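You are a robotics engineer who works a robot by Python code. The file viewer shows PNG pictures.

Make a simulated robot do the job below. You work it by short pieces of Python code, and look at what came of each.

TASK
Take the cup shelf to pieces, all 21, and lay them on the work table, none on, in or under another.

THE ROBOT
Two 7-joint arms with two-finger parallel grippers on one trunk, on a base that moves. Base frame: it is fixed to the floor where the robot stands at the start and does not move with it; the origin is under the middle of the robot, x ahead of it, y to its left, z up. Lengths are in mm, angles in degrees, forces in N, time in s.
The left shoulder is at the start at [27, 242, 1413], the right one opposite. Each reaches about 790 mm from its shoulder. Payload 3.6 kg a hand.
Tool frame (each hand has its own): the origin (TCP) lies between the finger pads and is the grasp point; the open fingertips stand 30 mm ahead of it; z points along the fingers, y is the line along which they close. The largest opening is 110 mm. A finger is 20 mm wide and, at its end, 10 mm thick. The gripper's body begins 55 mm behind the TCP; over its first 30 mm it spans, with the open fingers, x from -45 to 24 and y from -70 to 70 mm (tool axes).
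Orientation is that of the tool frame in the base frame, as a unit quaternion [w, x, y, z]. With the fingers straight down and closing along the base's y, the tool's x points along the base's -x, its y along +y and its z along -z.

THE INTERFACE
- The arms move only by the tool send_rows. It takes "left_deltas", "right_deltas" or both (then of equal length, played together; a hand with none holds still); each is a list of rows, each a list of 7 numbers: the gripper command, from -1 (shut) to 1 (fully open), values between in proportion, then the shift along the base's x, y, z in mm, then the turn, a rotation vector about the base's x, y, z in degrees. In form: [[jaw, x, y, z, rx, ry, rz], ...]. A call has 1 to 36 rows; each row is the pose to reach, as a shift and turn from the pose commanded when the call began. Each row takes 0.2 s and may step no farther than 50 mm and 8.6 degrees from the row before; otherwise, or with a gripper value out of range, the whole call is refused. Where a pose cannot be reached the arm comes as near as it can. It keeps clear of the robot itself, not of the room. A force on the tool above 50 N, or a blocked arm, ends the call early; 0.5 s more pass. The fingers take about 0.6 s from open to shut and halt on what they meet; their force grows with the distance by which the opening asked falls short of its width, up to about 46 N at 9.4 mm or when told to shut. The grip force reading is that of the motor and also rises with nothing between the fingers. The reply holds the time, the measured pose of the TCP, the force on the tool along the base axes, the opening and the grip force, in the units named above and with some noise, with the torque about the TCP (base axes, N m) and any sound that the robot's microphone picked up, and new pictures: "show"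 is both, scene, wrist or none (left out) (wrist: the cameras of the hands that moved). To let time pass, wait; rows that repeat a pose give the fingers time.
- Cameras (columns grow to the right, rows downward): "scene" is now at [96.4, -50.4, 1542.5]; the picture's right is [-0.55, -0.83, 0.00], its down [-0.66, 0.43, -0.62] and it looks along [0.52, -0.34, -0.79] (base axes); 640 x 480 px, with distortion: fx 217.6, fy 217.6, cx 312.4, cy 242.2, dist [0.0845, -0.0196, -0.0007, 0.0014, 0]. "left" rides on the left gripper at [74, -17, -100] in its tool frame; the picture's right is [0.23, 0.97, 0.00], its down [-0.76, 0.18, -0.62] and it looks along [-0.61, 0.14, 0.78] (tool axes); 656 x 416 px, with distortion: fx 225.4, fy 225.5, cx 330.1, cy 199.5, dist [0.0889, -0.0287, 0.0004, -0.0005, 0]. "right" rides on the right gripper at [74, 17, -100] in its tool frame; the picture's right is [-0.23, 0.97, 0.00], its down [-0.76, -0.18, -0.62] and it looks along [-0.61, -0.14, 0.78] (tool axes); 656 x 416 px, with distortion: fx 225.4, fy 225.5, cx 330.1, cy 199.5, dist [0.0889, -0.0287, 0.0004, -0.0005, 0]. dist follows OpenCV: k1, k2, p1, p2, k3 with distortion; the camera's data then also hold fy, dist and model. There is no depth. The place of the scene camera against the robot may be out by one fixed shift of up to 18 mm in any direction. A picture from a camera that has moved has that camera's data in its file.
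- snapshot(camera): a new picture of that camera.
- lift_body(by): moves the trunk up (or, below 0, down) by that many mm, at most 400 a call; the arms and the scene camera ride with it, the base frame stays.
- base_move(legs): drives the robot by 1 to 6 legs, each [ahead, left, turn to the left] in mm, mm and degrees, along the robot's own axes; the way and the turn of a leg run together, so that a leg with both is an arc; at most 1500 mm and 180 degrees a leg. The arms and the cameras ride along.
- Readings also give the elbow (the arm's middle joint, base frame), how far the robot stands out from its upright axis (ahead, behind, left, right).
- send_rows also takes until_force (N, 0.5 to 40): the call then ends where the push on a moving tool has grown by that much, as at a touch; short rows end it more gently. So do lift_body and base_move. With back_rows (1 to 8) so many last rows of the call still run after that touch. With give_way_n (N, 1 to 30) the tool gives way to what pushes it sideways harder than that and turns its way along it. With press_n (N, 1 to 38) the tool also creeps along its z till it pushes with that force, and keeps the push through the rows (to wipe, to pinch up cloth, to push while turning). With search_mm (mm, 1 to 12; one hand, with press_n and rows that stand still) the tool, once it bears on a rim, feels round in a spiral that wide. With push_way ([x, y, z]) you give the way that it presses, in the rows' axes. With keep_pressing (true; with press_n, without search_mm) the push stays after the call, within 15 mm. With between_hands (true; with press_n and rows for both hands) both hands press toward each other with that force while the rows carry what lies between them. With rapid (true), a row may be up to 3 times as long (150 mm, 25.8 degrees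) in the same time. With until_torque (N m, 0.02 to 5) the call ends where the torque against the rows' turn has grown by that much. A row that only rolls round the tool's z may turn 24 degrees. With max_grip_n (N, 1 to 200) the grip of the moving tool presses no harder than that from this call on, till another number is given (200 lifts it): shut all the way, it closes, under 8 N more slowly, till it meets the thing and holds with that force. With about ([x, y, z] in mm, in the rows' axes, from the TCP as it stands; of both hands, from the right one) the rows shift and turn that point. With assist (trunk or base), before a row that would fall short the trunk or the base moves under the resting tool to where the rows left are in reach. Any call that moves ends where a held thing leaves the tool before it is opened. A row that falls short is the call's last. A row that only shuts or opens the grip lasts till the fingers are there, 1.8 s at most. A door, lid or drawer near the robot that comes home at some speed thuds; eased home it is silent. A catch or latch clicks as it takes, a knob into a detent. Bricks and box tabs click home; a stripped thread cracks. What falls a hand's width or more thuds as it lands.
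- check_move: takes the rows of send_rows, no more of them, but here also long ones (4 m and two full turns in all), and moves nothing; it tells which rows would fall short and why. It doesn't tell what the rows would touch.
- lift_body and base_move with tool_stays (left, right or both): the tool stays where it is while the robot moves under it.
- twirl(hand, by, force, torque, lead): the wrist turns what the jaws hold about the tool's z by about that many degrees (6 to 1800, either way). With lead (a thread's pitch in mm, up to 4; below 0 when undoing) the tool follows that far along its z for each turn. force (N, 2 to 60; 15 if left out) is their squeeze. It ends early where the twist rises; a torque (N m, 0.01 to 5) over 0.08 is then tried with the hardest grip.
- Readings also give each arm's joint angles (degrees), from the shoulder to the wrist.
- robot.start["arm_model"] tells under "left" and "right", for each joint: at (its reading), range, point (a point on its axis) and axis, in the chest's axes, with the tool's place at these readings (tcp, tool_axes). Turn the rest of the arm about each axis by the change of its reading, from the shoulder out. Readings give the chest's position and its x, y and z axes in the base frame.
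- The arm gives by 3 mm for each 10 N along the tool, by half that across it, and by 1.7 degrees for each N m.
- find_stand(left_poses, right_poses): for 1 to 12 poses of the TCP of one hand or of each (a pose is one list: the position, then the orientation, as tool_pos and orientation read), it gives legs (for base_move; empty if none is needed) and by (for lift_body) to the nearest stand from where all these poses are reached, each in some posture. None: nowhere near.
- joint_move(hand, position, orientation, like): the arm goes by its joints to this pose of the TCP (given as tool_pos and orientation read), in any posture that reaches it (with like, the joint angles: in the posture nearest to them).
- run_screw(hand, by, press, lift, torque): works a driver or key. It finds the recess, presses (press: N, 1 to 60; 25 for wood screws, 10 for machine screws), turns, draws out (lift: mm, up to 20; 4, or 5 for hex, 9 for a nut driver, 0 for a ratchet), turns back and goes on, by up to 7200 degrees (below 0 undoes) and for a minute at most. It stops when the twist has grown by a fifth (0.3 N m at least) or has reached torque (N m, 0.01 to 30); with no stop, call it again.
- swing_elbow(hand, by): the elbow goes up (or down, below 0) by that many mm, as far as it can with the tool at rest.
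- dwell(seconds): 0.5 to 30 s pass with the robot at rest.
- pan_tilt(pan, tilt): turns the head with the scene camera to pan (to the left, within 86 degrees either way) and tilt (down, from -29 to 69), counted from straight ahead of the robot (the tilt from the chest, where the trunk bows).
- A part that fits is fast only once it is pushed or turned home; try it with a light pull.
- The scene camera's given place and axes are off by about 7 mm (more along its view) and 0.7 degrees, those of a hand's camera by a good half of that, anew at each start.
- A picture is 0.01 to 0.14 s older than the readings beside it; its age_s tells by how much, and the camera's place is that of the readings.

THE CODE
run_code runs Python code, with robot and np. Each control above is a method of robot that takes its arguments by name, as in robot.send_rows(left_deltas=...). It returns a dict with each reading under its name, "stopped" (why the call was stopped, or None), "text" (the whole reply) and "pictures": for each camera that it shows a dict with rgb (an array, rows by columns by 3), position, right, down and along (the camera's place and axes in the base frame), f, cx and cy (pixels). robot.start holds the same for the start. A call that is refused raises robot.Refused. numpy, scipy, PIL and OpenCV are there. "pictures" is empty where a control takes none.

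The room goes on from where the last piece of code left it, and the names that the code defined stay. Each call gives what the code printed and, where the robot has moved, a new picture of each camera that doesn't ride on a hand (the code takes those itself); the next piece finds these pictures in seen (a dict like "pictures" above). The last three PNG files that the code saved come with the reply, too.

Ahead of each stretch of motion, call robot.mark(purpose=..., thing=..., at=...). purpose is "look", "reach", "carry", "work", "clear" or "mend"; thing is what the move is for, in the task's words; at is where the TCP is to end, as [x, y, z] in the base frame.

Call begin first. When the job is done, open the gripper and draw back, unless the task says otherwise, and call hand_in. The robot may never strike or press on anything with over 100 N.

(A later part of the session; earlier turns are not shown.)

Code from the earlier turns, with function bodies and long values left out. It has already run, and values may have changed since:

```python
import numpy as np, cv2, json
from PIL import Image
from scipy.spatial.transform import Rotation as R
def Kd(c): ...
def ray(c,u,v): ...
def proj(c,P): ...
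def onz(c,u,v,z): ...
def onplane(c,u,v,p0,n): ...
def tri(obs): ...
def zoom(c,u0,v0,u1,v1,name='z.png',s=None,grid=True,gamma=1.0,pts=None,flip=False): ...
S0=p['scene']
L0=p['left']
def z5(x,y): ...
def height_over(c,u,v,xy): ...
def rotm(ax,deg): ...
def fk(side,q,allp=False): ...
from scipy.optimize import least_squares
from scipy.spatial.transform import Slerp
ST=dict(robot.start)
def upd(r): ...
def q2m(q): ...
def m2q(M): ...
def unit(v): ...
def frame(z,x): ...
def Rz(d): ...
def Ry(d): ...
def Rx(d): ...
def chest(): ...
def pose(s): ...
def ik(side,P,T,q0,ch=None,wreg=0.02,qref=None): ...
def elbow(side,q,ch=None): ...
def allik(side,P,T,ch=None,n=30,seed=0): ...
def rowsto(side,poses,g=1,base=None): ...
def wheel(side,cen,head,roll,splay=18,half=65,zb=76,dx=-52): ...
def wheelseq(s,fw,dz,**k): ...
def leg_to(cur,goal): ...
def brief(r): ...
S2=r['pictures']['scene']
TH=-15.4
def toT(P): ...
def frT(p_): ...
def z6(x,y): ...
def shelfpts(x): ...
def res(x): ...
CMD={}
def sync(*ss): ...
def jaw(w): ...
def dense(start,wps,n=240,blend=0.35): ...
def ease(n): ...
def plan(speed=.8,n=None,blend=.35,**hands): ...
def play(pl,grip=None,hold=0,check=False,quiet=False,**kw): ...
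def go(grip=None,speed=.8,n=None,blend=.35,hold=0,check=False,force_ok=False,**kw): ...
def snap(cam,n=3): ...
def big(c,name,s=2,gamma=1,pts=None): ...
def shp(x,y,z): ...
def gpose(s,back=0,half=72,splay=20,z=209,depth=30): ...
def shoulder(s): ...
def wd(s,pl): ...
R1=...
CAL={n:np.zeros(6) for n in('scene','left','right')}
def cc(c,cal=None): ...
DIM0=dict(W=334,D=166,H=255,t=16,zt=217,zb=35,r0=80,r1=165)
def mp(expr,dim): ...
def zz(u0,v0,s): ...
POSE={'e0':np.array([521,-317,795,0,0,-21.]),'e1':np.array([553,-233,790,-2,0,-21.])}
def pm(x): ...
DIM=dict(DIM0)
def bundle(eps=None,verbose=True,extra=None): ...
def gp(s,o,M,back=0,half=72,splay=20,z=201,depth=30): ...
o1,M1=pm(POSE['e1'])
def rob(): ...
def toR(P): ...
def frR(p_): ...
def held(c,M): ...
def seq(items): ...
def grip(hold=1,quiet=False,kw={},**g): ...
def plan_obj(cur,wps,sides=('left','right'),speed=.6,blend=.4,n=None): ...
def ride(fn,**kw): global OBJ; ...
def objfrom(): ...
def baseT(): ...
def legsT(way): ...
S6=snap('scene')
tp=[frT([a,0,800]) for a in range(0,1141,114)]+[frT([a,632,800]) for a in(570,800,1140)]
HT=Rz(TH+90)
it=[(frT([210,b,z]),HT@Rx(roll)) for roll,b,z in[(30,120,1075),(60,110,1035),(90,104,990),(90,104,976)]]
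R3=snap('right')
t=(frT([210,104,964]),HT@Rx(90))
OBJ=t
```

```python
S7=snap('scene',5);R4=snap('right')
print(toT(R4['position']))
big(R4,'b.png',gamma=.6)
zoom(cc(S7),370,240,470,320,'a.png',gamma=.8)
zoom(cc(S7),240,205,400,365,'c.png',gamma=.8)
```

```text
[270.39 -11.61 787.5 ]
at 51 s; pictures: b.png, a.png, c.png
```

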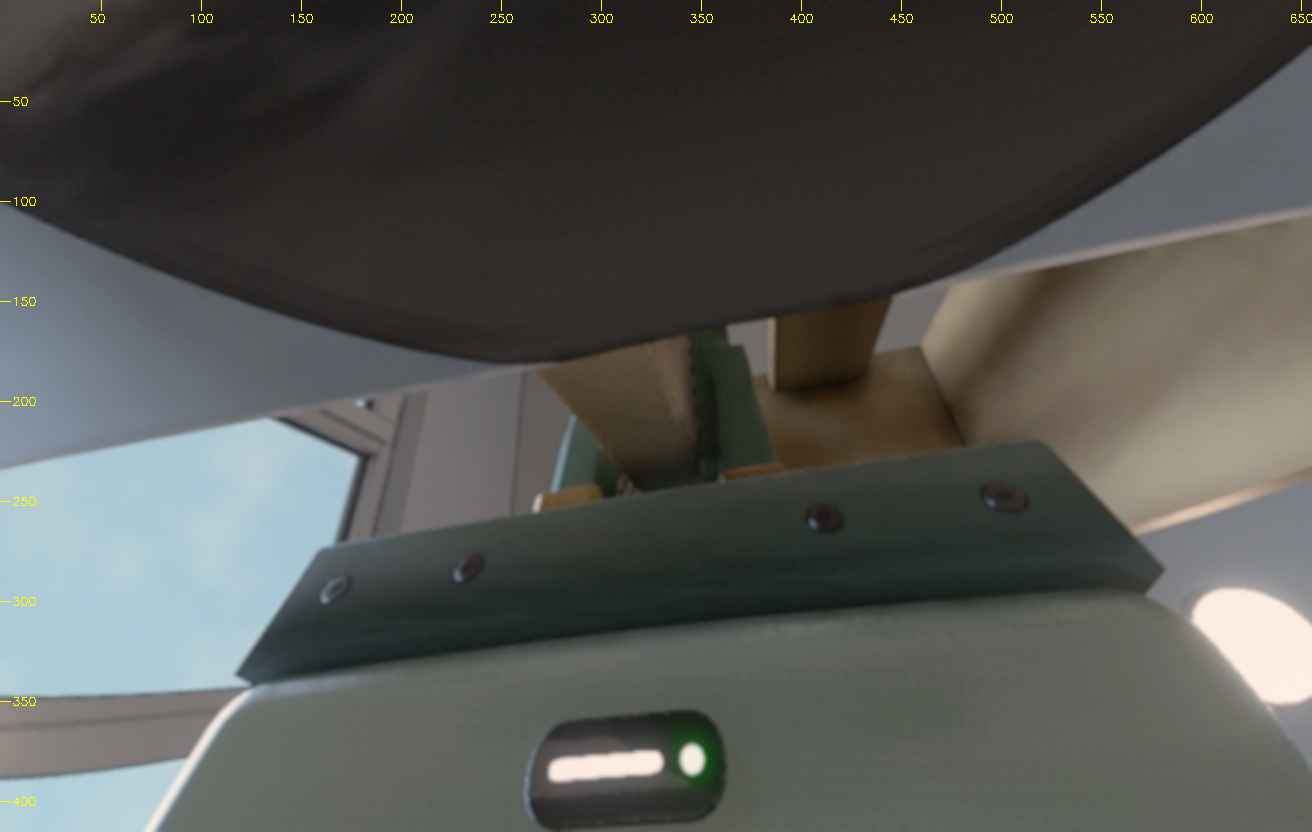

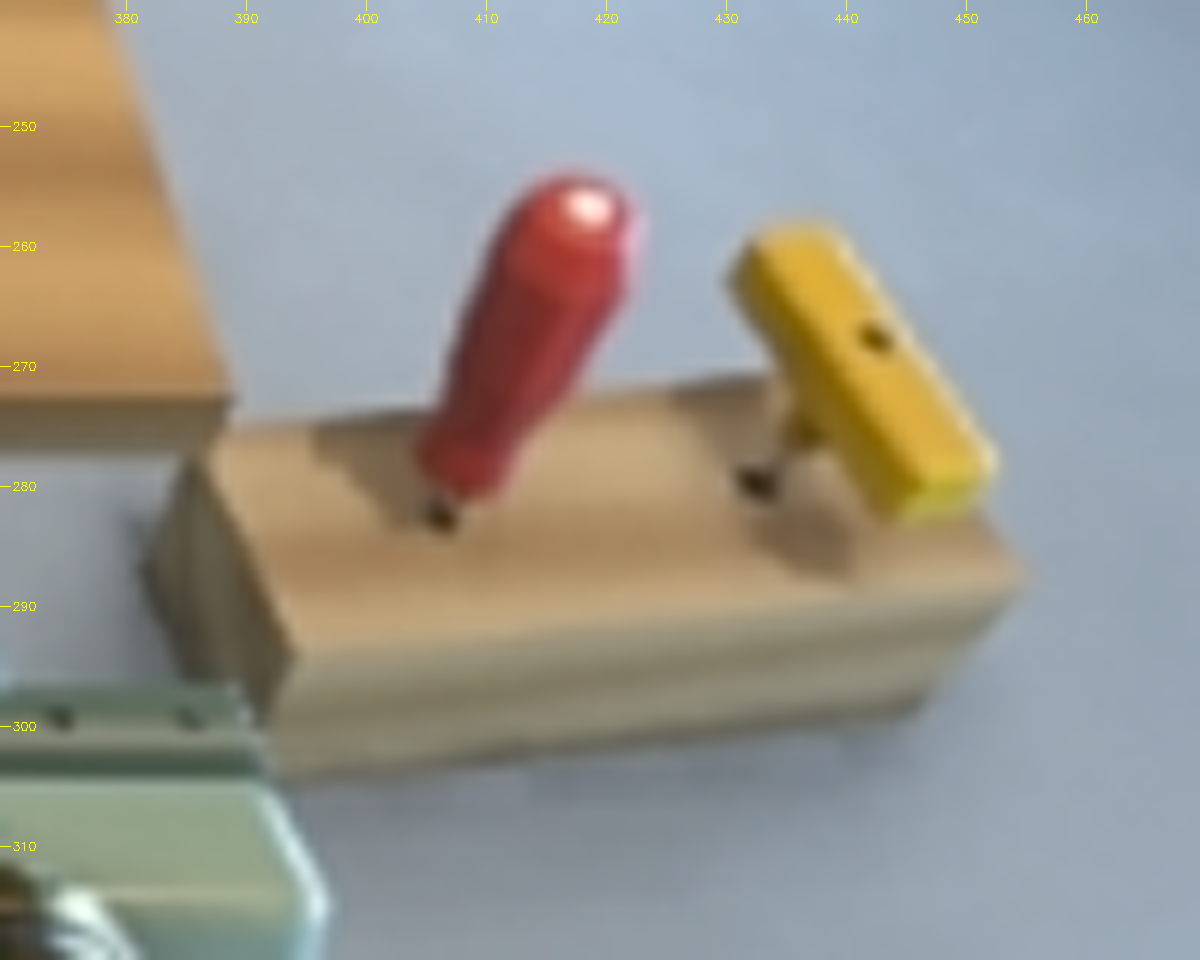

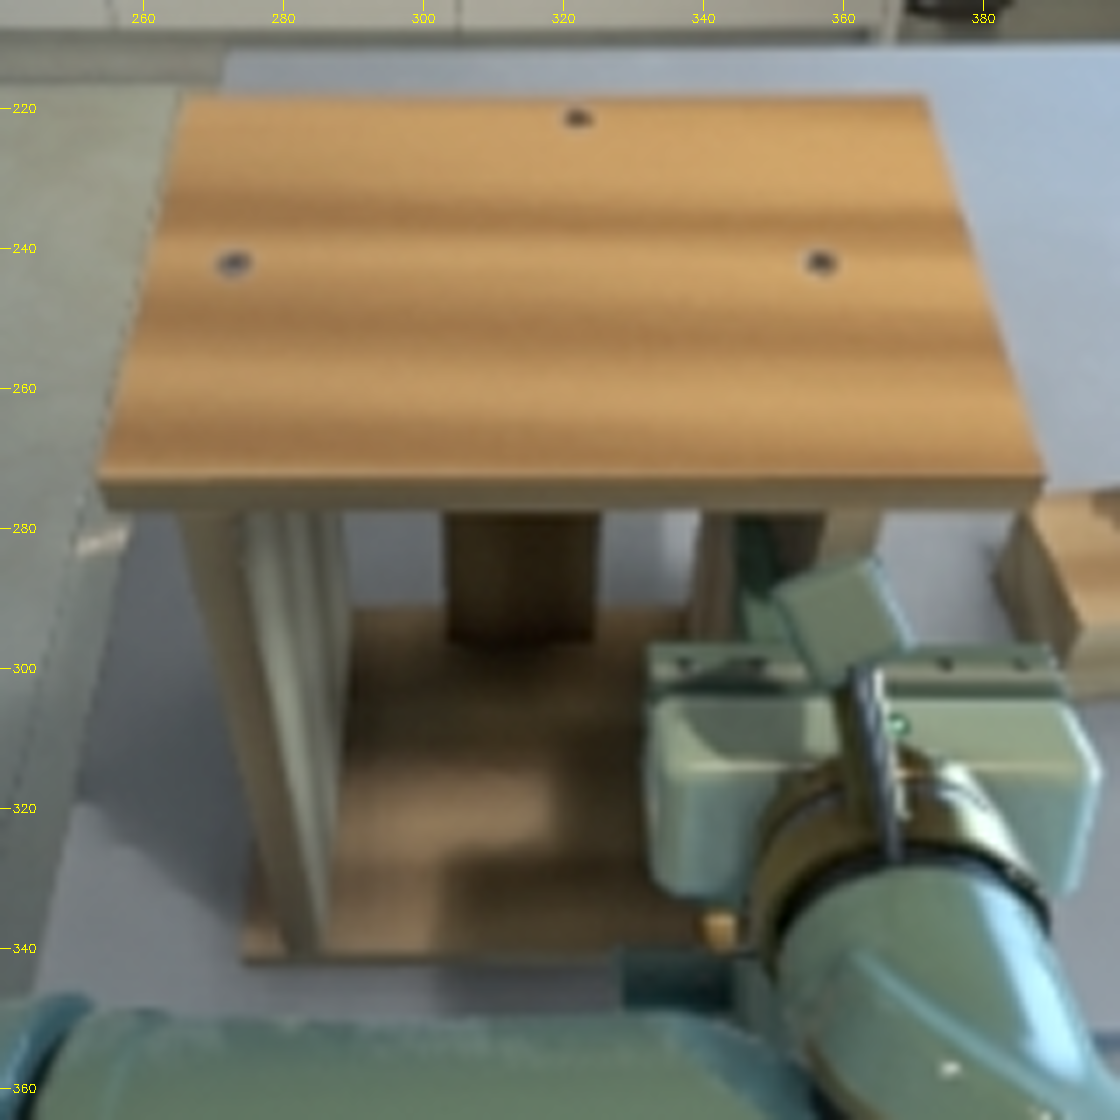

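```python
f=zz(370,240,12)
kd,e=tri([(cc(S7),*f(875,337)),(cc(S2),*z6(872,117))]);print('key top',toT(kd),e)
kh,e=tri([(cc(S7),*f(757,483)),(cc(S2),*z6(856,205)),(cc(S0),325,160.3)]);print('hole',toT(kh),e)
print('driver hole',toT(tri([(cc(S7),*f(440,517)),(cc(S2),*z6(901,268)),(cc(S0),332.5,168.7)])[0]))
for xy in[(755,235),(828,225),(995,468),(918,480)]: print(toT(onz(cc(S7),*f(*xy),kd[2])))
for xy in[(297,655),(1027,572),(195,440)]: print('blk',toT(onz(cc(S7),*f(*xy),kh[2])))
f=zz(240,205,7)
for xy in[(234,263),(577,118),(821,262),(98,479),(1047,477),(180,95),(926,96)]: print(toT(onz(cc(S7),*f(*xy),1126)))
print(toT(CMD['right'][0]),Rz(-TH)@CMD['right'][1])
```

```text
key top [572.77 189.3  933.35] [2.8, 2.8]
hole [571.23 191.6  868.36] [3.6, 2.0, 1.8]
driver hole [487.29 180.57 868.46]
[553.92 218.84 933.35]
[573.1  222.35 933.35]
[580.81 148.16 933.35]
[562.06 144.46 933.35]
blk [434.88 134.56 868.36]
blk [623.4  162.34 868.36]
blk [425.34 199.98 868.36]
[ 103.03  101.42 1126.  ]
[ 208.9   169.72 1126.  ]
[ 280.72  102.45 1126.  ]
[  77.58   21.21 1126.  ]
[ 328.5    22.95 1126.  ]
[  74.77  180.95 1126.  ]
[ 326.78  181.09 1126.  ]
[287.55  56.   892.09] [[ 0.   -1.    0.  ]
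 [ 0.34  0.    0.94]
 [-0.94 -0.    0.34]]
at 51 s; pictures: none, as the robot has not moved
```

```python
from scipy.ndimage import gaussian_filter
def rect(c,P,e1,e2,half=9,res=.05):
    g=np.arange(-half,half,res);A,B=np.meshgrid(g,g);uv=proj(c,np.array(P)+A.reshape(-1,1)*e1+B.reshape(-1,1)*e2).astype(np.float32)
    return uv[:,0].reshape(A.shape),uv[:,1].reshape(A.shape)
def rl(im,s,n=25):
    im=im.astype(float)+1;e=im.copy()
    for i in range(n): e*=gaussian_filter(im/gaussian_filter(e,(s,s,0)),(s,s,0))
    return np.clip(e,0,255).astype(np.uint8)
f=zz(270,0,3);d=rl(R1['rgb'],.9);t=[]
for xy in[(175,298),(353,105),(813,87)]:
    P=onplane(cc(R1),*f(*xy),o1+M1@mp('0,-W/2,0',DIM),M1[:,1]);t.append(cv2.remap(d,*rect(cc(R1),P,M1[:,0],M1[:,2]),cv2.INTER_CUBIC))
f=zz(240,205,7);d=rl(S7['rgb'],.7);t2=[]
for xy in[(234,263),(577,118),(821,262)]:
    P=onz(cc(S7),*f(*xy),1126);t2.append(cv2.remap(d,*rect(cc(S7),P,HT[:,0],HT[:,1]),cv2.INTER_CUBIC))
Image.fromarray((255*(np.vstack([np.hstack(t),np.hstack(t2)])/255.)**.6).astype(np.uint8)).save('a.png')
```

```text
at 51 s; pictures: a.png
```

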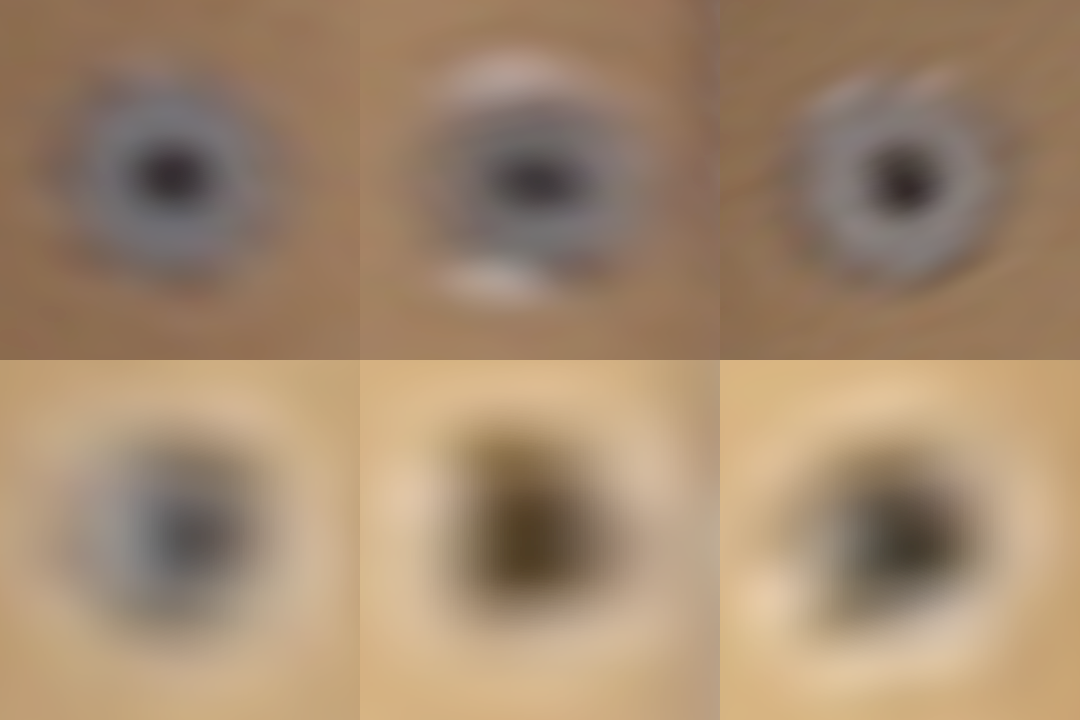

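```python
MT=Rz(TH)
def FT(z,x): return MT@frame(z,x)
def down(az): return FT([0,0,-1],[np.cos(np.radians(az)),np.sin(np.radians(az)),0])
def slerp(A,B,t): return Slerp([0,1],R.from_matrix([A,B]))(t).as_matrix()
T0=CMD['right'][1];Tk=down(7)
w=[(frT([288,-28,895]),T0),(frT([440,-10,935]),slerp(T0,Tk,.4)),(frT([572,130,1025]),slerp(T0,Tk,.9)),(frT([572,187,1000]),Tk)]
print(go(right=w,check=True)); print(wd('right',plan(right=w)['right']))
robot.mark(purpose='clear',thing='top board of the cup shelf',at=list(w[0][0]))
r=grip(right=jaw(50))
robot.mark(purpose='reach',thing='hex key',at=list(frT([572,187,924])))
pl=plan(right=w,speed=.8);n=len(pl['right'])
r=play(pl,grip={'right':list(np.interp(np.arange(n),[0,n*.4,n*.8],[jaw(50),jaw(50),1]))})
R5=snap('right');big(cc(R5),'b.png',gamma=.7,pts=[kd,kh])
```

```text
every row is in reach
[551. 548. 541. 533. 521. 499. 475. 452. 431. 411. 394. 380. 369. 361. 358. 359. 365. 375. 388. 405. 423. 444. 466. 491. 514. 531. 541. 544.]
t=51.4 stopped=None
L p=[648.9, -748.8, 1036.1] F=[3.3, -4.6, -2.2] M=[0.33, -0.39, 0.01] w=15.9 g=45.9 q=[39, -4, -87, 94, 3, -117, -58]
R p=[650.3, -744.8, 891.1] F=[-0.7, 0.0, -0.3] M=[0.02, 0.01, -0.02] w=49.9 g=0.1 q=[5, 4, -45, 58, -110, -79, 166]
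right joints allow a turn about the tool's z of: [0.0, -160.0]
t=58.1 stopped=None
L p=[648.8, -748.7, 1036.1] F=[2.1, -4.8, -2.3] M=[0.3, -0.37, -0.11] w=15.9 g=46.3 q=[39, -4, -86, 94, 3, -117, -58]
R p=[958.1, -693.9, 998.7] F=[-0.7, -0.1, 0.7] M=[-0.01, -0.01, 0.05] w=107.7 g=0.1 q=[88, 44, -109, 63, 121, -81, -56]
right joints allow a turn about the tool's z of: [240.0, -120.0]
at 58 s; pictures: scene, b.png
```

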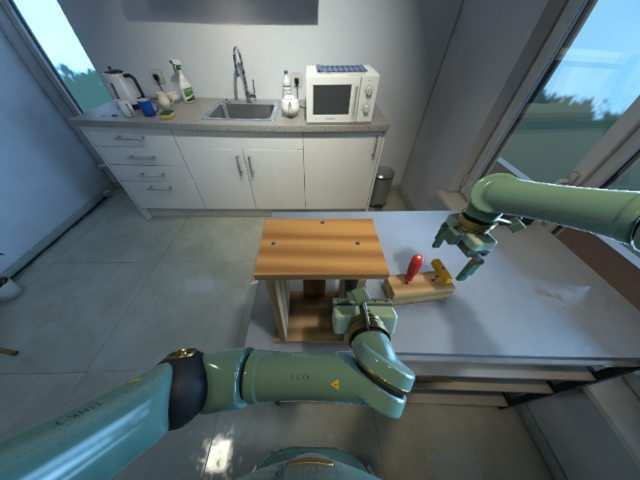

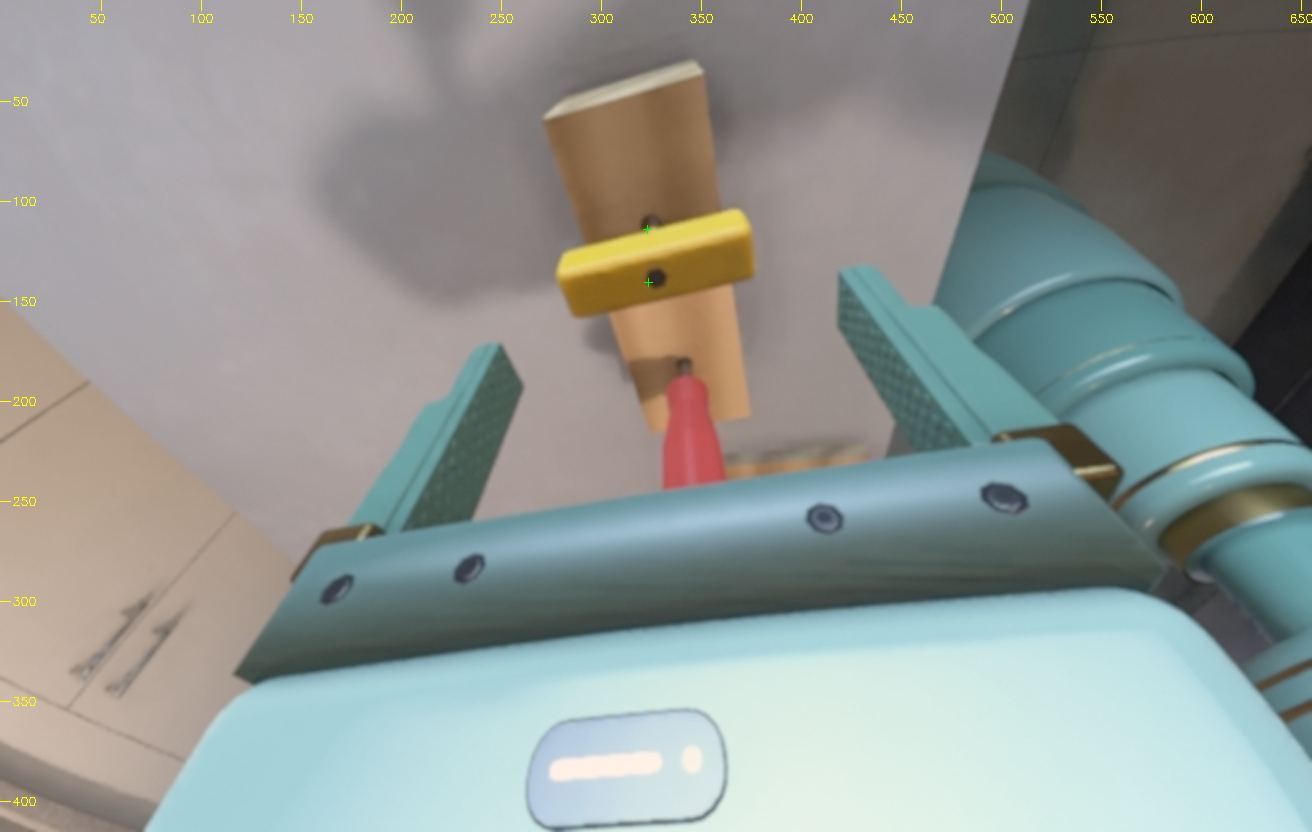

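```python
P,T=R5['tool'];w_=ST['right_gripper_width']
tips=[P+T@np.array([x,y,z]) for x in(-10,10) for y in(-w_/2,w_/2) for z in(30,0,-30)]
zoom(cc(R5),190,155,290,275,'a.png',pts=tips,gamma=.7)
zoom(cc(R5),400,120,520,240,'b.png',pts=tips,gamma=.7)
zoom(cc(R5),265,90,395,220,'c.png',gamma=.9)
```

```text
at 58 s; pictures: a.png, b.png, c.png
```

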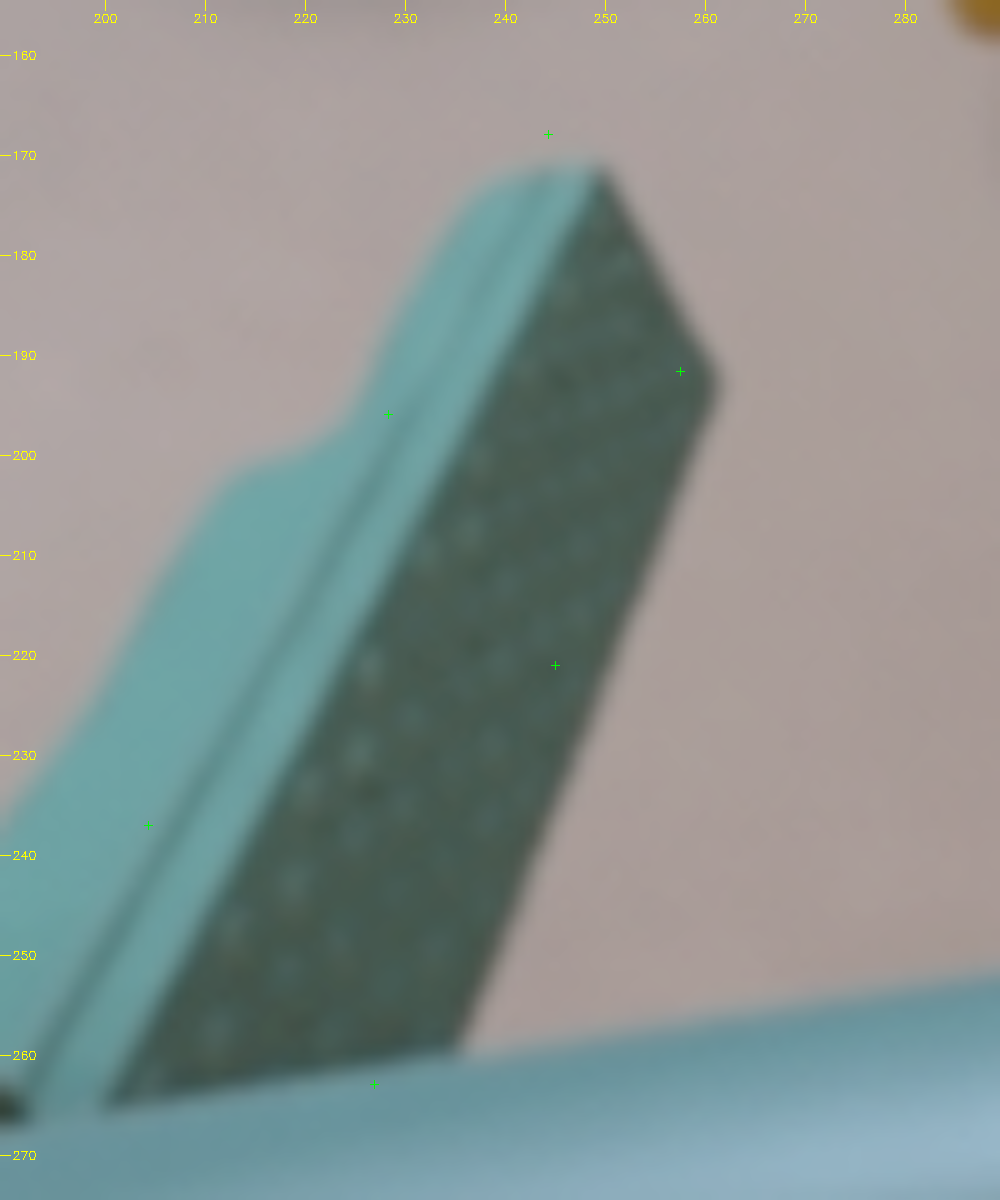

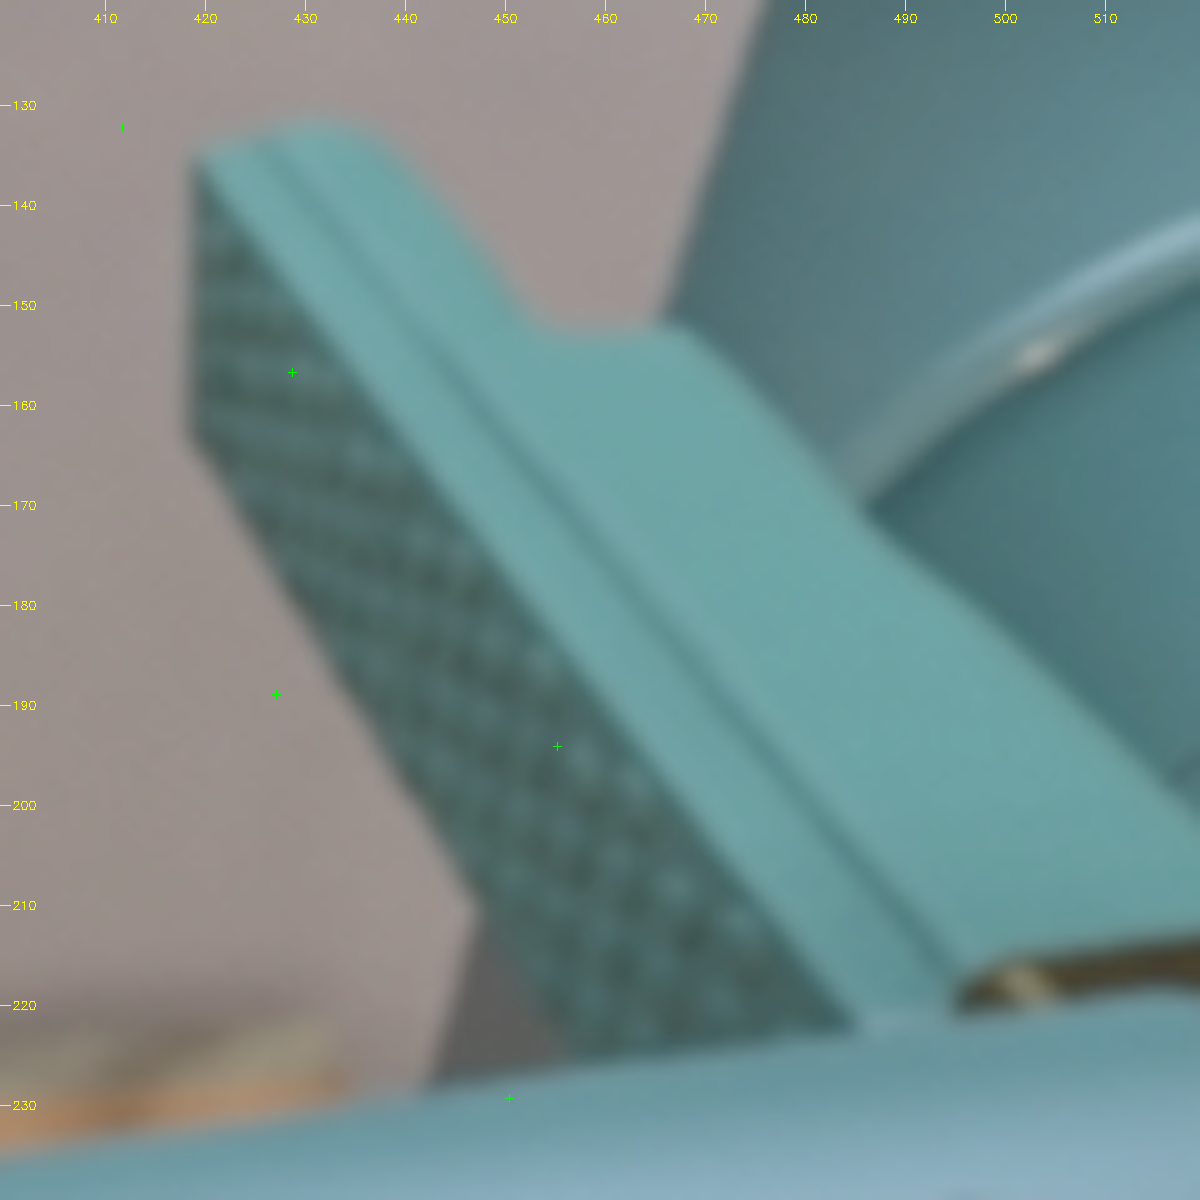

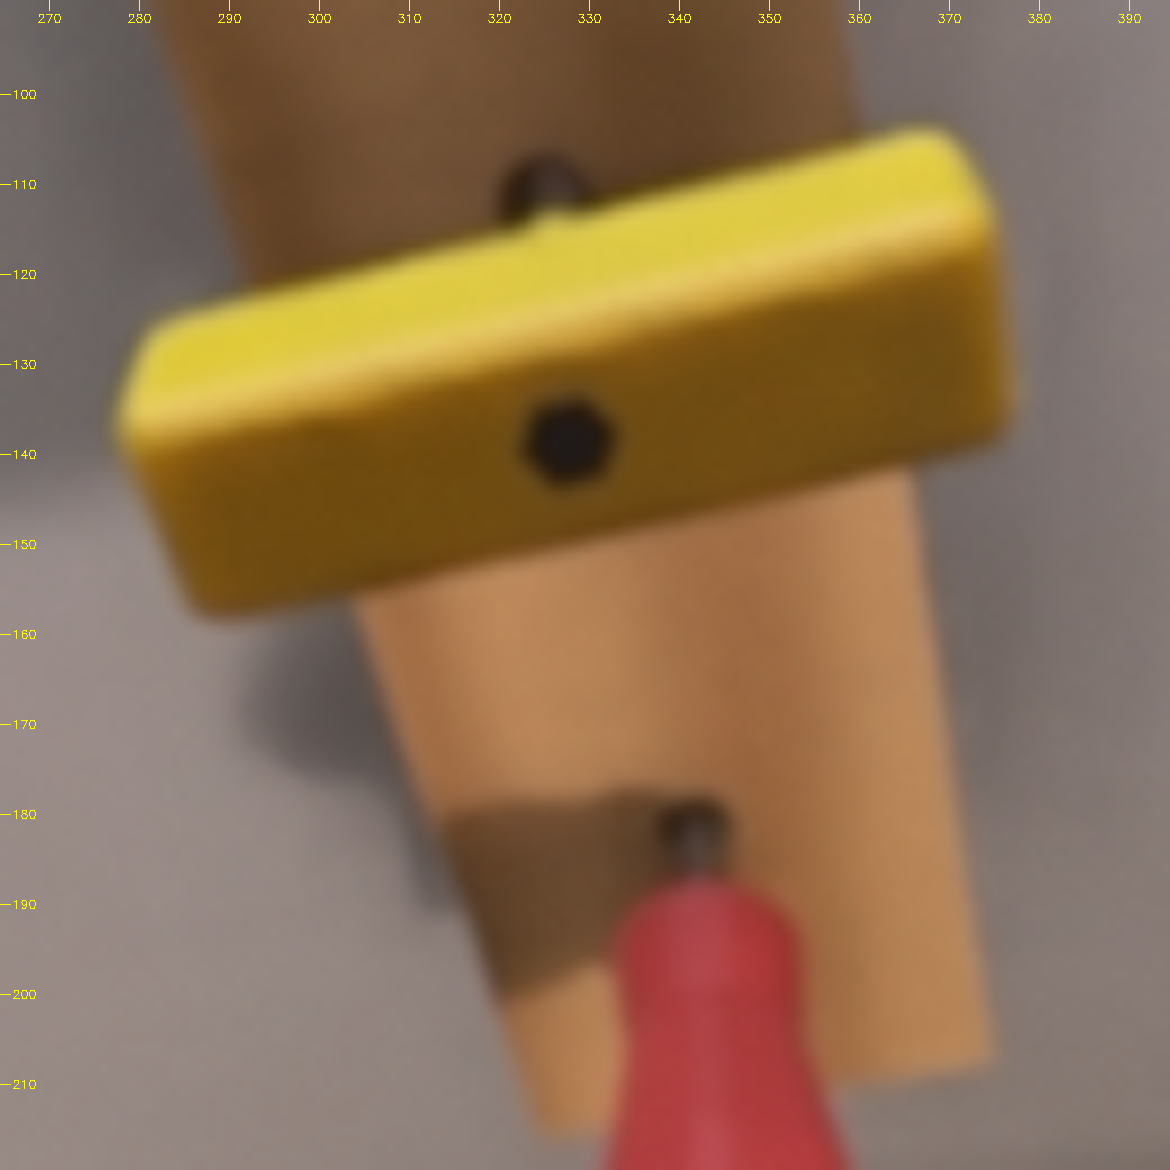

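```python
L0['tool']=(np.array(robot.start['left_tool_pos']),q2m(robot.start['left_orientation']))
zoom(L0,170,120,290,240,'a.png',gamma=.6)
zoom(L0,385,155,485,275,'b.png',gamma=.6)
```

```text
at 58 s; pictures: a.png, b.png
```

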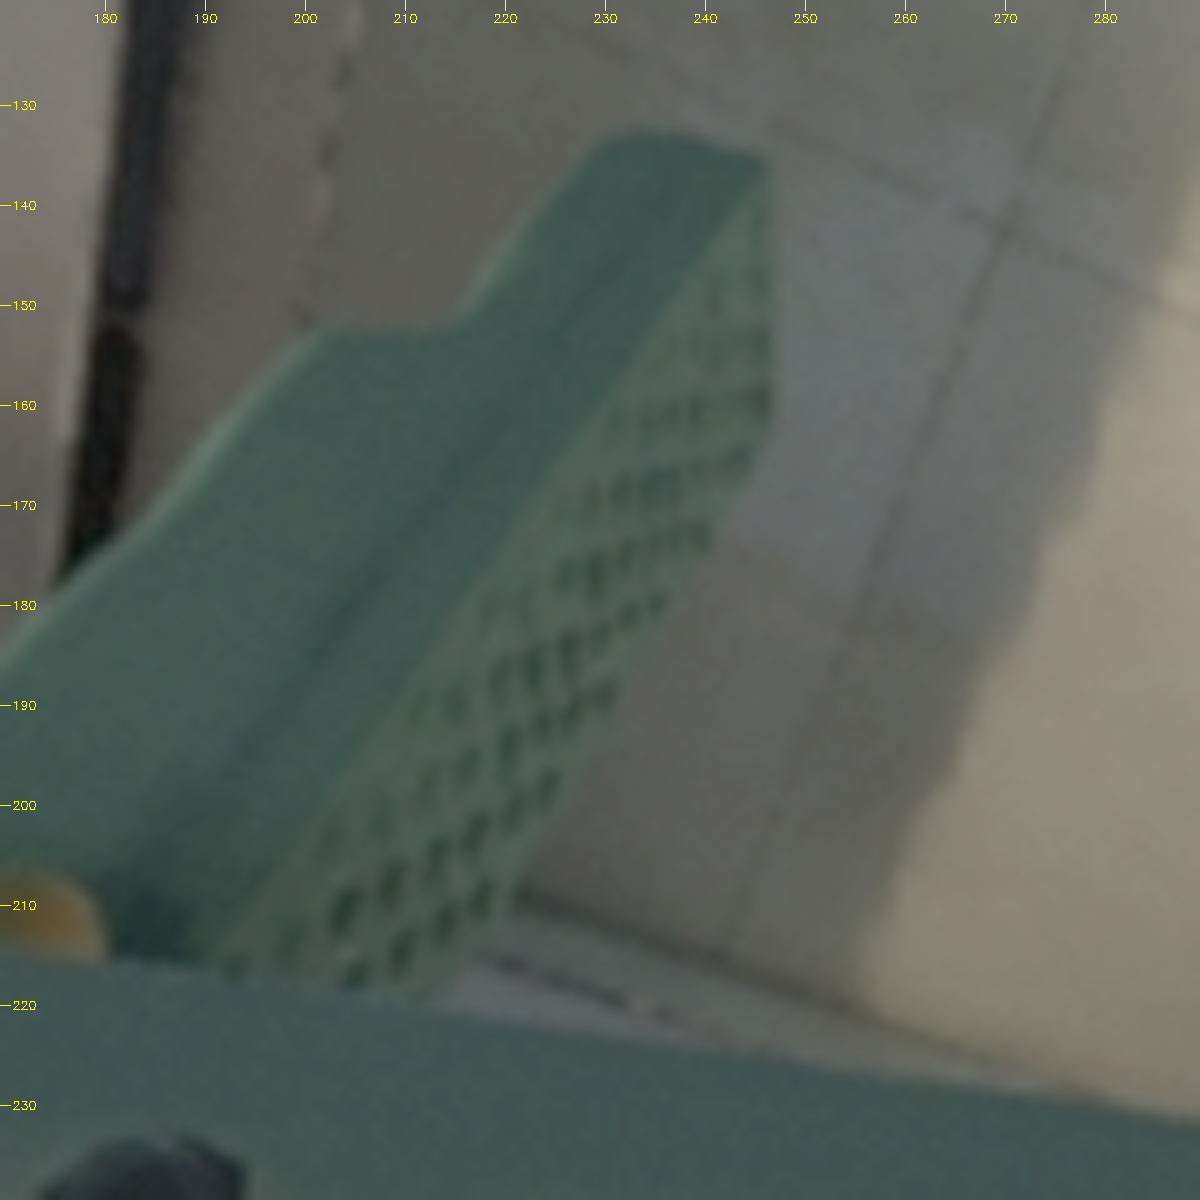

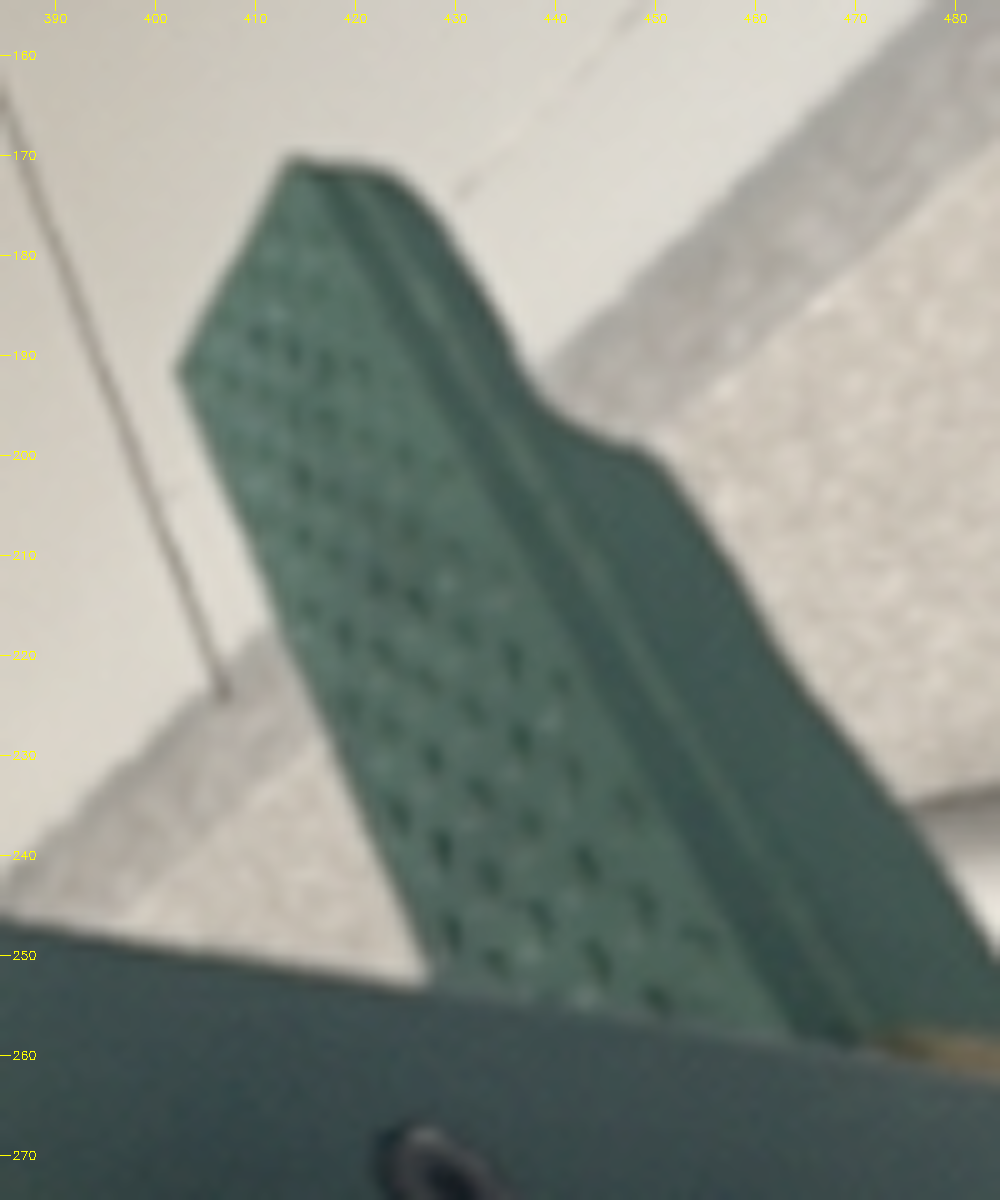

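```python
TOBS=[];TLINE=[]
f=zz(190,155,10)
TOBS+=[(R5,'fx,-55,30',f(602,160)),(R5,'-fx,-55,30',f(722,383))];TLINE+=[(R5,'fx,-55,30','fx,-55,-30',f(103,1100)),(R5,'-fx,-55,30','-fx,-55,-30',f(462,1052))]
f=zz(400,120,10)
TOBS+=[(R5,'fx,55,30',f(192,153)),(R5,'-fx,55,30',f(186,438))];TLINE+=[(R5,'fx,55,30','fx,55,-30',f(858,1022)),(R5,'-fx,55,30','-fx,55,-30',f(570,1058))]
f=zz(170,120,10)
TOBS+=[(L0,'fx,-55,30',f(768,153)),(L0,'-fx,-55,30',f(775,432))];TLINE+=[(L0,'-fx,-55,30','-fx,-55,-30',f(445,995))]
f=zz(385,155,10)
TOBS+=[(L0,'fx,55,30',f(291,150)),(L0,'-fx,55,30',f(174,372))];TLINE+=[(L0,'fx,55,30','fx,55,-30',f(795,1035)),(L0,'-fx,55,30','-fx,55,-30',f(435,985))]
DIM0['fx']=10;DIM['fx']=10
def extra0(cal,dim,po):
    r=[]
    for c,e,uv in TOBS: r+=list((proj(cc(c,cal),c['tool'][0]+c['tool'][1]@mp(e,dim))[0]-np.array(uv))/.5)
    for c,e1,e2,uv in TLINE:
        k=cc(c,cal);o,d=ray(k,*uv);A,B=[c['tool'][0]+c['tool'][1]@mp(e,dim) for e in(e1,e2)]
        r.append(unit(np.cross(A-o,B-o))@d*225/.5)
    if 'e0' in po: r+=list(po['e0'][3:5]/.1)
    return np.array(r)
bundle(extra=extra0);print(extra0(CAL,DIM,POSE).round(1))
f=zz(265,90,9)
print(toT(R5['tool'][0]))
for z in(928,933): print('dot',toT(onz(cc(R5),*f(568,441),z)))
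print('tri',toT(tri([(cc(R5),*f(568,441)),(cc(S7),*zz(370,240,12)(875,337))])[0]))
for z in(864,868): print('hole',toT(onz(cc(R5),*f(546,196),z)),toT(onz(cc(R5),*f(694,830),z)))
E=[toT(onz(cc(R5),*f(*xy),930)) for xy in[(205,622),(1000,450),(125,450),(995,240)]];print(np.round(E,1),np.degrees(np.arctan2(*(E[0]-E[1])[[0,1]]*[-1,1])))
```

```text
{'scene': [-4.16, -0.72, 2.4, -0.7, -0.2, -0.53], 'left': [1.28, -2.7, -5.59, -0.5, -0.36, 0.33], 'right': [-4.01, -2.95, -2.98, -0.59, 0.14, -0.03]}
{'W': np.float64(329.6), 'D': np.float64(159.2), 'H': np.float64(251.4), 't': np.float64(16.4), 'zt': np.float64(212.1), 'zb': np.float64(33.6), 'r0': np.float64(80.6), 'r1': np.float64(148.9), 'fx': np.float64(9.7)}
{'e0': [517.48, -310.69, 799.15, -0.03, 0.02, -20.43], 'e1': [546.95, -239.1, 790.49, -3.6, 0.72, -22.67]}
rms 0.64 [('right', 'e1', '0,-W/2,H', np.float64(1.6)), ('left', 'e1', '0,-W/2+t,zb', np.float64(1.6)), ('scene', 'e0', '0,W/2,H', np.float64(1.5)), ('right', 'e0', '0,-W/2,0', np.float64(1.3)), ('left', 'e1', '0,-W/2+t,zt', np.float64(1.0)), ('left', 'e1', '0,-W/2+t,H', np.float64(0.9))]
[-0.7  0.4 -0.2  0.8  0.4 -0.   0.2 -1.   0.7 -0.8  0.2 -1.1  0.8 -0.6 -0.3 -0.  -0.1 -0.2 -0.5  0.   0.1 -1.2 -1.5 -0.3  0.2]
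[572.06 186.72 998.7 ]
dot [573.91 189.91 928.  ]
dot [576.16 189.66 933.  ]
tri [574.93 190.69 931.89]
hole [573.97 192.5  864.  ] [486.   181.53 864.  ]
hole [575.28 192.31 868.  ] [488.81 181.53 868.  ]
[[560.5 225.4 930. ]
 [570.  152.1 930. ]
 [577.7 228.5 930. ]
 [588.3 153.2 930. ]] 7.405057792588826
at 58 s; pictures: none, as the robot has not moved
```

```python
Tk=down(7.7)
r=go(right=[(frT([575,190.7,960]),Tk),(frT([575,190.7,921]),Tk)],grip={'right':jaw(96)},speed=.5)
R6=snap('right');big(cc(R6),'b.png',gamma=.8,pts=[R6['tool'][0]+R6['tool'][1]@np.array([0,0,z]) for z in(-11,55)])
```

```text
t=59.8 stopped=None
L p=[648.8, -748.7, 1036.1] F=[1.7, -3.1, -2.1] M=[0.35, -0.38, 0.0] w=15.9 g=45.8 q=[39, -4, -86, 94, 3, -117, -58]
R p=[962.3, -690.4, 919.1] F=[0.5, 0.5, 0.0] M=[-0.01, -0.01, -0.01] w=95.8 g=0.1 q=[77, 36, -106, 48, 118, -74, -66]
right joints allow a turn about the tool's z of: [250.0, -100.0]
at 60 s; pictures: scene, b.png
```

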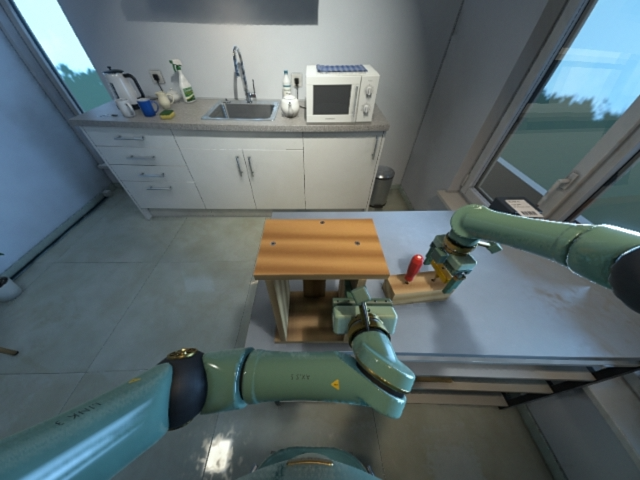

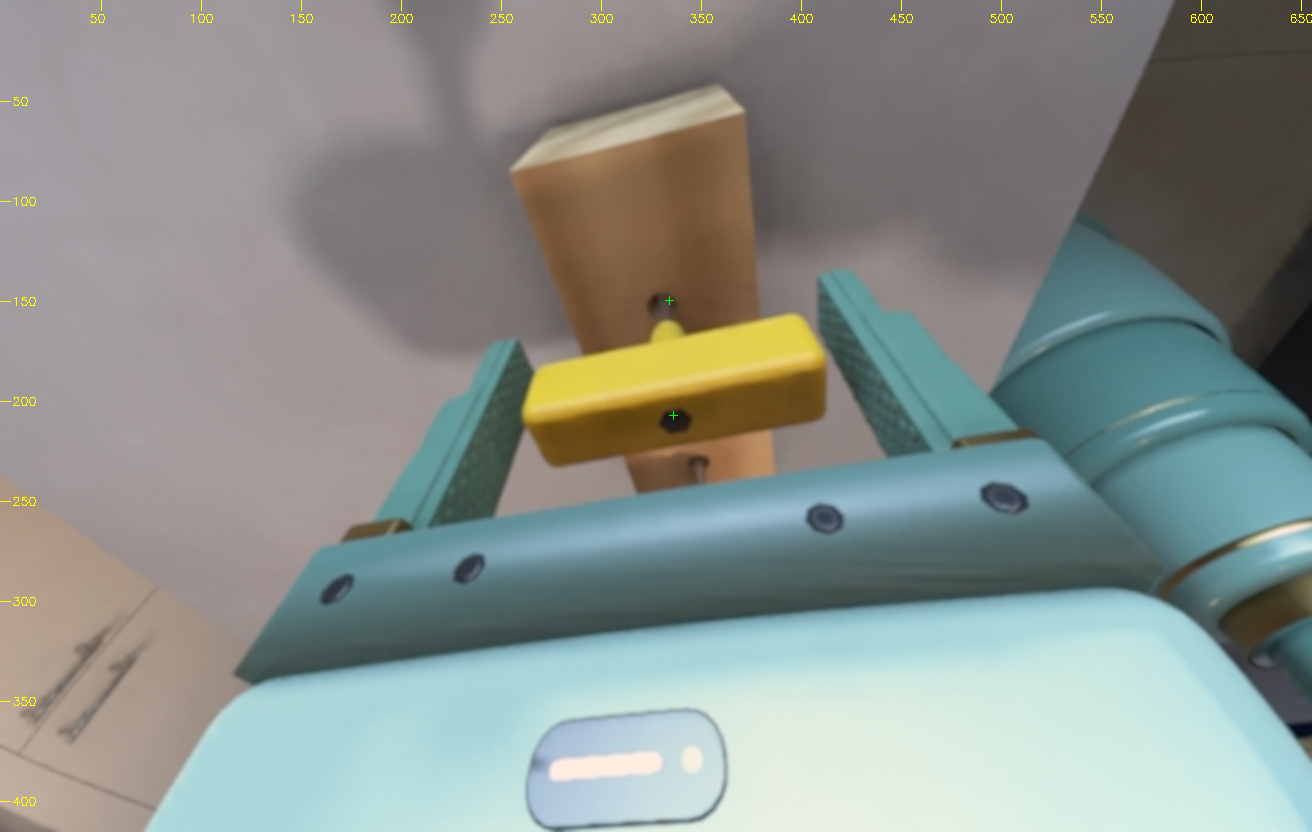

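```python
def blob(c,u,v,r=9,dark=True):
    u0,v0=int(round(u)),int(round(v));g=c['rgb'][v0-r:v0+r+1,u0-r:u0+r+1].astype(float).sum(2)
    bg=np.median(np.r_[g[0],g[-1],g[:,0],g[:,-1]]);w=(bg-g) if dark else (g-bg);w=np.clip(w-.35*w.max(),0,.4*w.max())
    Y,X=np.mgrid[-r:r+1,-r:r+1];return u0+(w*X).sum()/w.sum(),v0+(w*Y).sum()/w.sum()
d5=blob(R5,327.6,138.5,8);d6=blob(R6,337,209.7,10);print(d5,d6)
Pd,e=tri([(cc(R5),*d5),(cc(R6),*d6)]);P,T=R6['tool'];print(toT(Pd),e,T.T@(Pd-P))
Pd,e=tri([(cc(R5),*d5),(cc(R6),*d6),(cc(S7),*zz(370,240,12)(875,337))]);print(toT(Pd),e,T.T@(Pd-P))
Ph,e=tri([(cc(R5),*f(546,196)),(cc(R6),330.2,152.3),(cc(S7),*zz(370,240,12)(757,483))]);print(toT(Ph),e,T.T@(Ph-P))
print(toT(tri([(cc(R5),271,58.5),(cc(R6),254.7,85)])[0]),toT(tri([(cc(R5),351,35.5),(cc(R6),372.3,54.5)])[0]))
zoom(cc(R6),250,120,430,250,'c.png',gamma=.9)
```

```text
(np.float64(327.73593561973524), np.float64(138.73020457280384)) (np.float64(337.3815212983357), np.float64(210.04282726759487))
[576.12 190.17 933.46] [0.6, 0.6] [  0.79   1.25 -14.36]
[574.81 190.67 932.03] [1.2, 0.1, 1.1] [ -0.43   0.56 -12.93]
[573.58 193.67 864.67] [1.3, 0.5, 0.9] [-1.25 -2.99 54.41]
[624.69 231.49 879.96] [630.52 163.61 853.91]
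at 60 s; pictures: c.png
```

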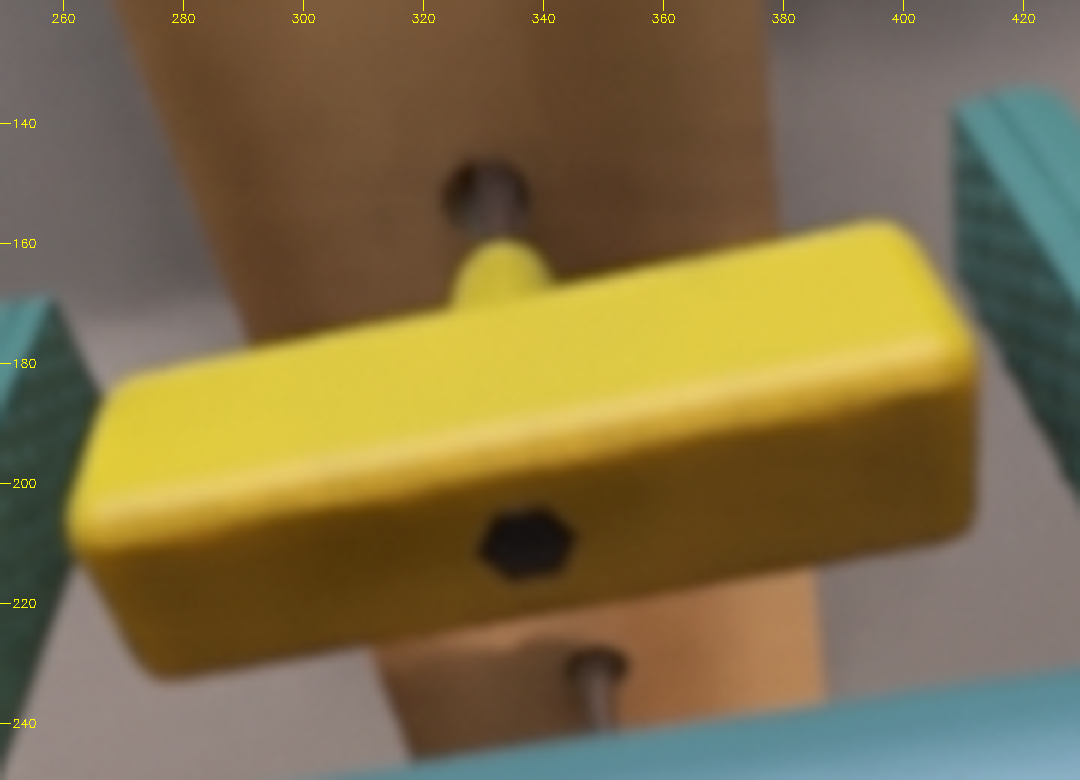

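```python
from scipy.spatial import ConvexHull
def yellow(c):
    a=c['rgb'].astype(float);return (a[...,0]+a[...,1])/2-a[...,2], a
def rbox(hx,hy,hz,r):
    u=np.array([[np.cos(t)*np.cos(p_),np.cos(t)*np.sin(p_),np.sin(t)] for t in np.linspace(-np.pi/2,np.pi/2,9) for p_ in np.linspace(0,2*np.pi,16,endpoint=False)])
    return np.concatenate([u*r+np.array([sx*(hx-r),sy*(hy-r),sz*(hz-r)]) for sx in(-1,1) for sy in(-1,1) for sz in(-1,1)])
def contour(c,box,excl):
    u0,v0,u1,v1=box;a=cv2.resize(c['rgb'][v0:v1,u0:u1],None,fx=6,fy=6,interpolation=cv2.INTER_CUBIC).astype(float)
    m=(a[...,2]/(a[...,0]+1)<.42).astype(np.uint8)
    m=cv2.morphologyEx(m,cv2.MORPH_OPEN,np.ones((25,25),np.uint8))
    cs=max(cv2.findContours(m,cv2.RETR_EXTERNAL,cv2.CHAIN_APPROX_NONE)[0],key=len)[::8,0,:]/6.+[u0-.42,v0-.42]
    return np.array([q for q in cs if not any(x0<q[0]<x1 and y0<q[1]<y1 for x0,y0,x1,y1 in excl)])
C5=contour(R5,(265,95,390,170),[(315,100,335,118)]);C6=contour(R6,(250,145,425,245),[(320,150,347,175)])
def sd(poly,Q):
    h=ConvexHull(poly);return (Q@h.equations[:,:2].T+h.equations[:,2]).max(1)
def fr(x):
    M=T@R.from_rotvec(np.radians(x[3:6])).as_matrix();o=P+T@x[:3];B=rbox(*x[6:10])@M.T+o;r=[]
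    for c,Q,d in((R5,C5,d5),(R6,C6,d6)):
        k=cc(c);r+=list(sd(proj(k,B),Q)/4)+list(proj(k,o-M[:,2]*x[8])[0]-d)
    for c,uv in((R5,(325.4,110)),(R6,(331.4,152)),(R6,(333.2,163))):
        oo,d=ray(cc(c),*uv);r.append(unit(np.cross(o-oo,M[:,2]))@d*225)
    return np.array(r)
s=least_squares(fr,[0,0,-4,0,0,0,9.5,38,9,2.5],loss='soft_l1',f_scale=.3);print(s.x,np.abs(s.fun).mean(),s.fun[-3:])
J=s.jac;print(np.sqrt(np.diag(np.linalg.pinv(J.T@J)))*.2)
```

```text
[ 0.79  0.62  4.09  3.02 -3.18  6.3  19.62 40.47 24.95 19.62] 1.4849035634164984 [ 0.58 -0.52 -0.1 ]
[0.3  0.1  0.55 0.26 1.75 0.3  1.38 0.33 0.51 0.75]
at 60 s; pictures: none, as the robot has not moved
```

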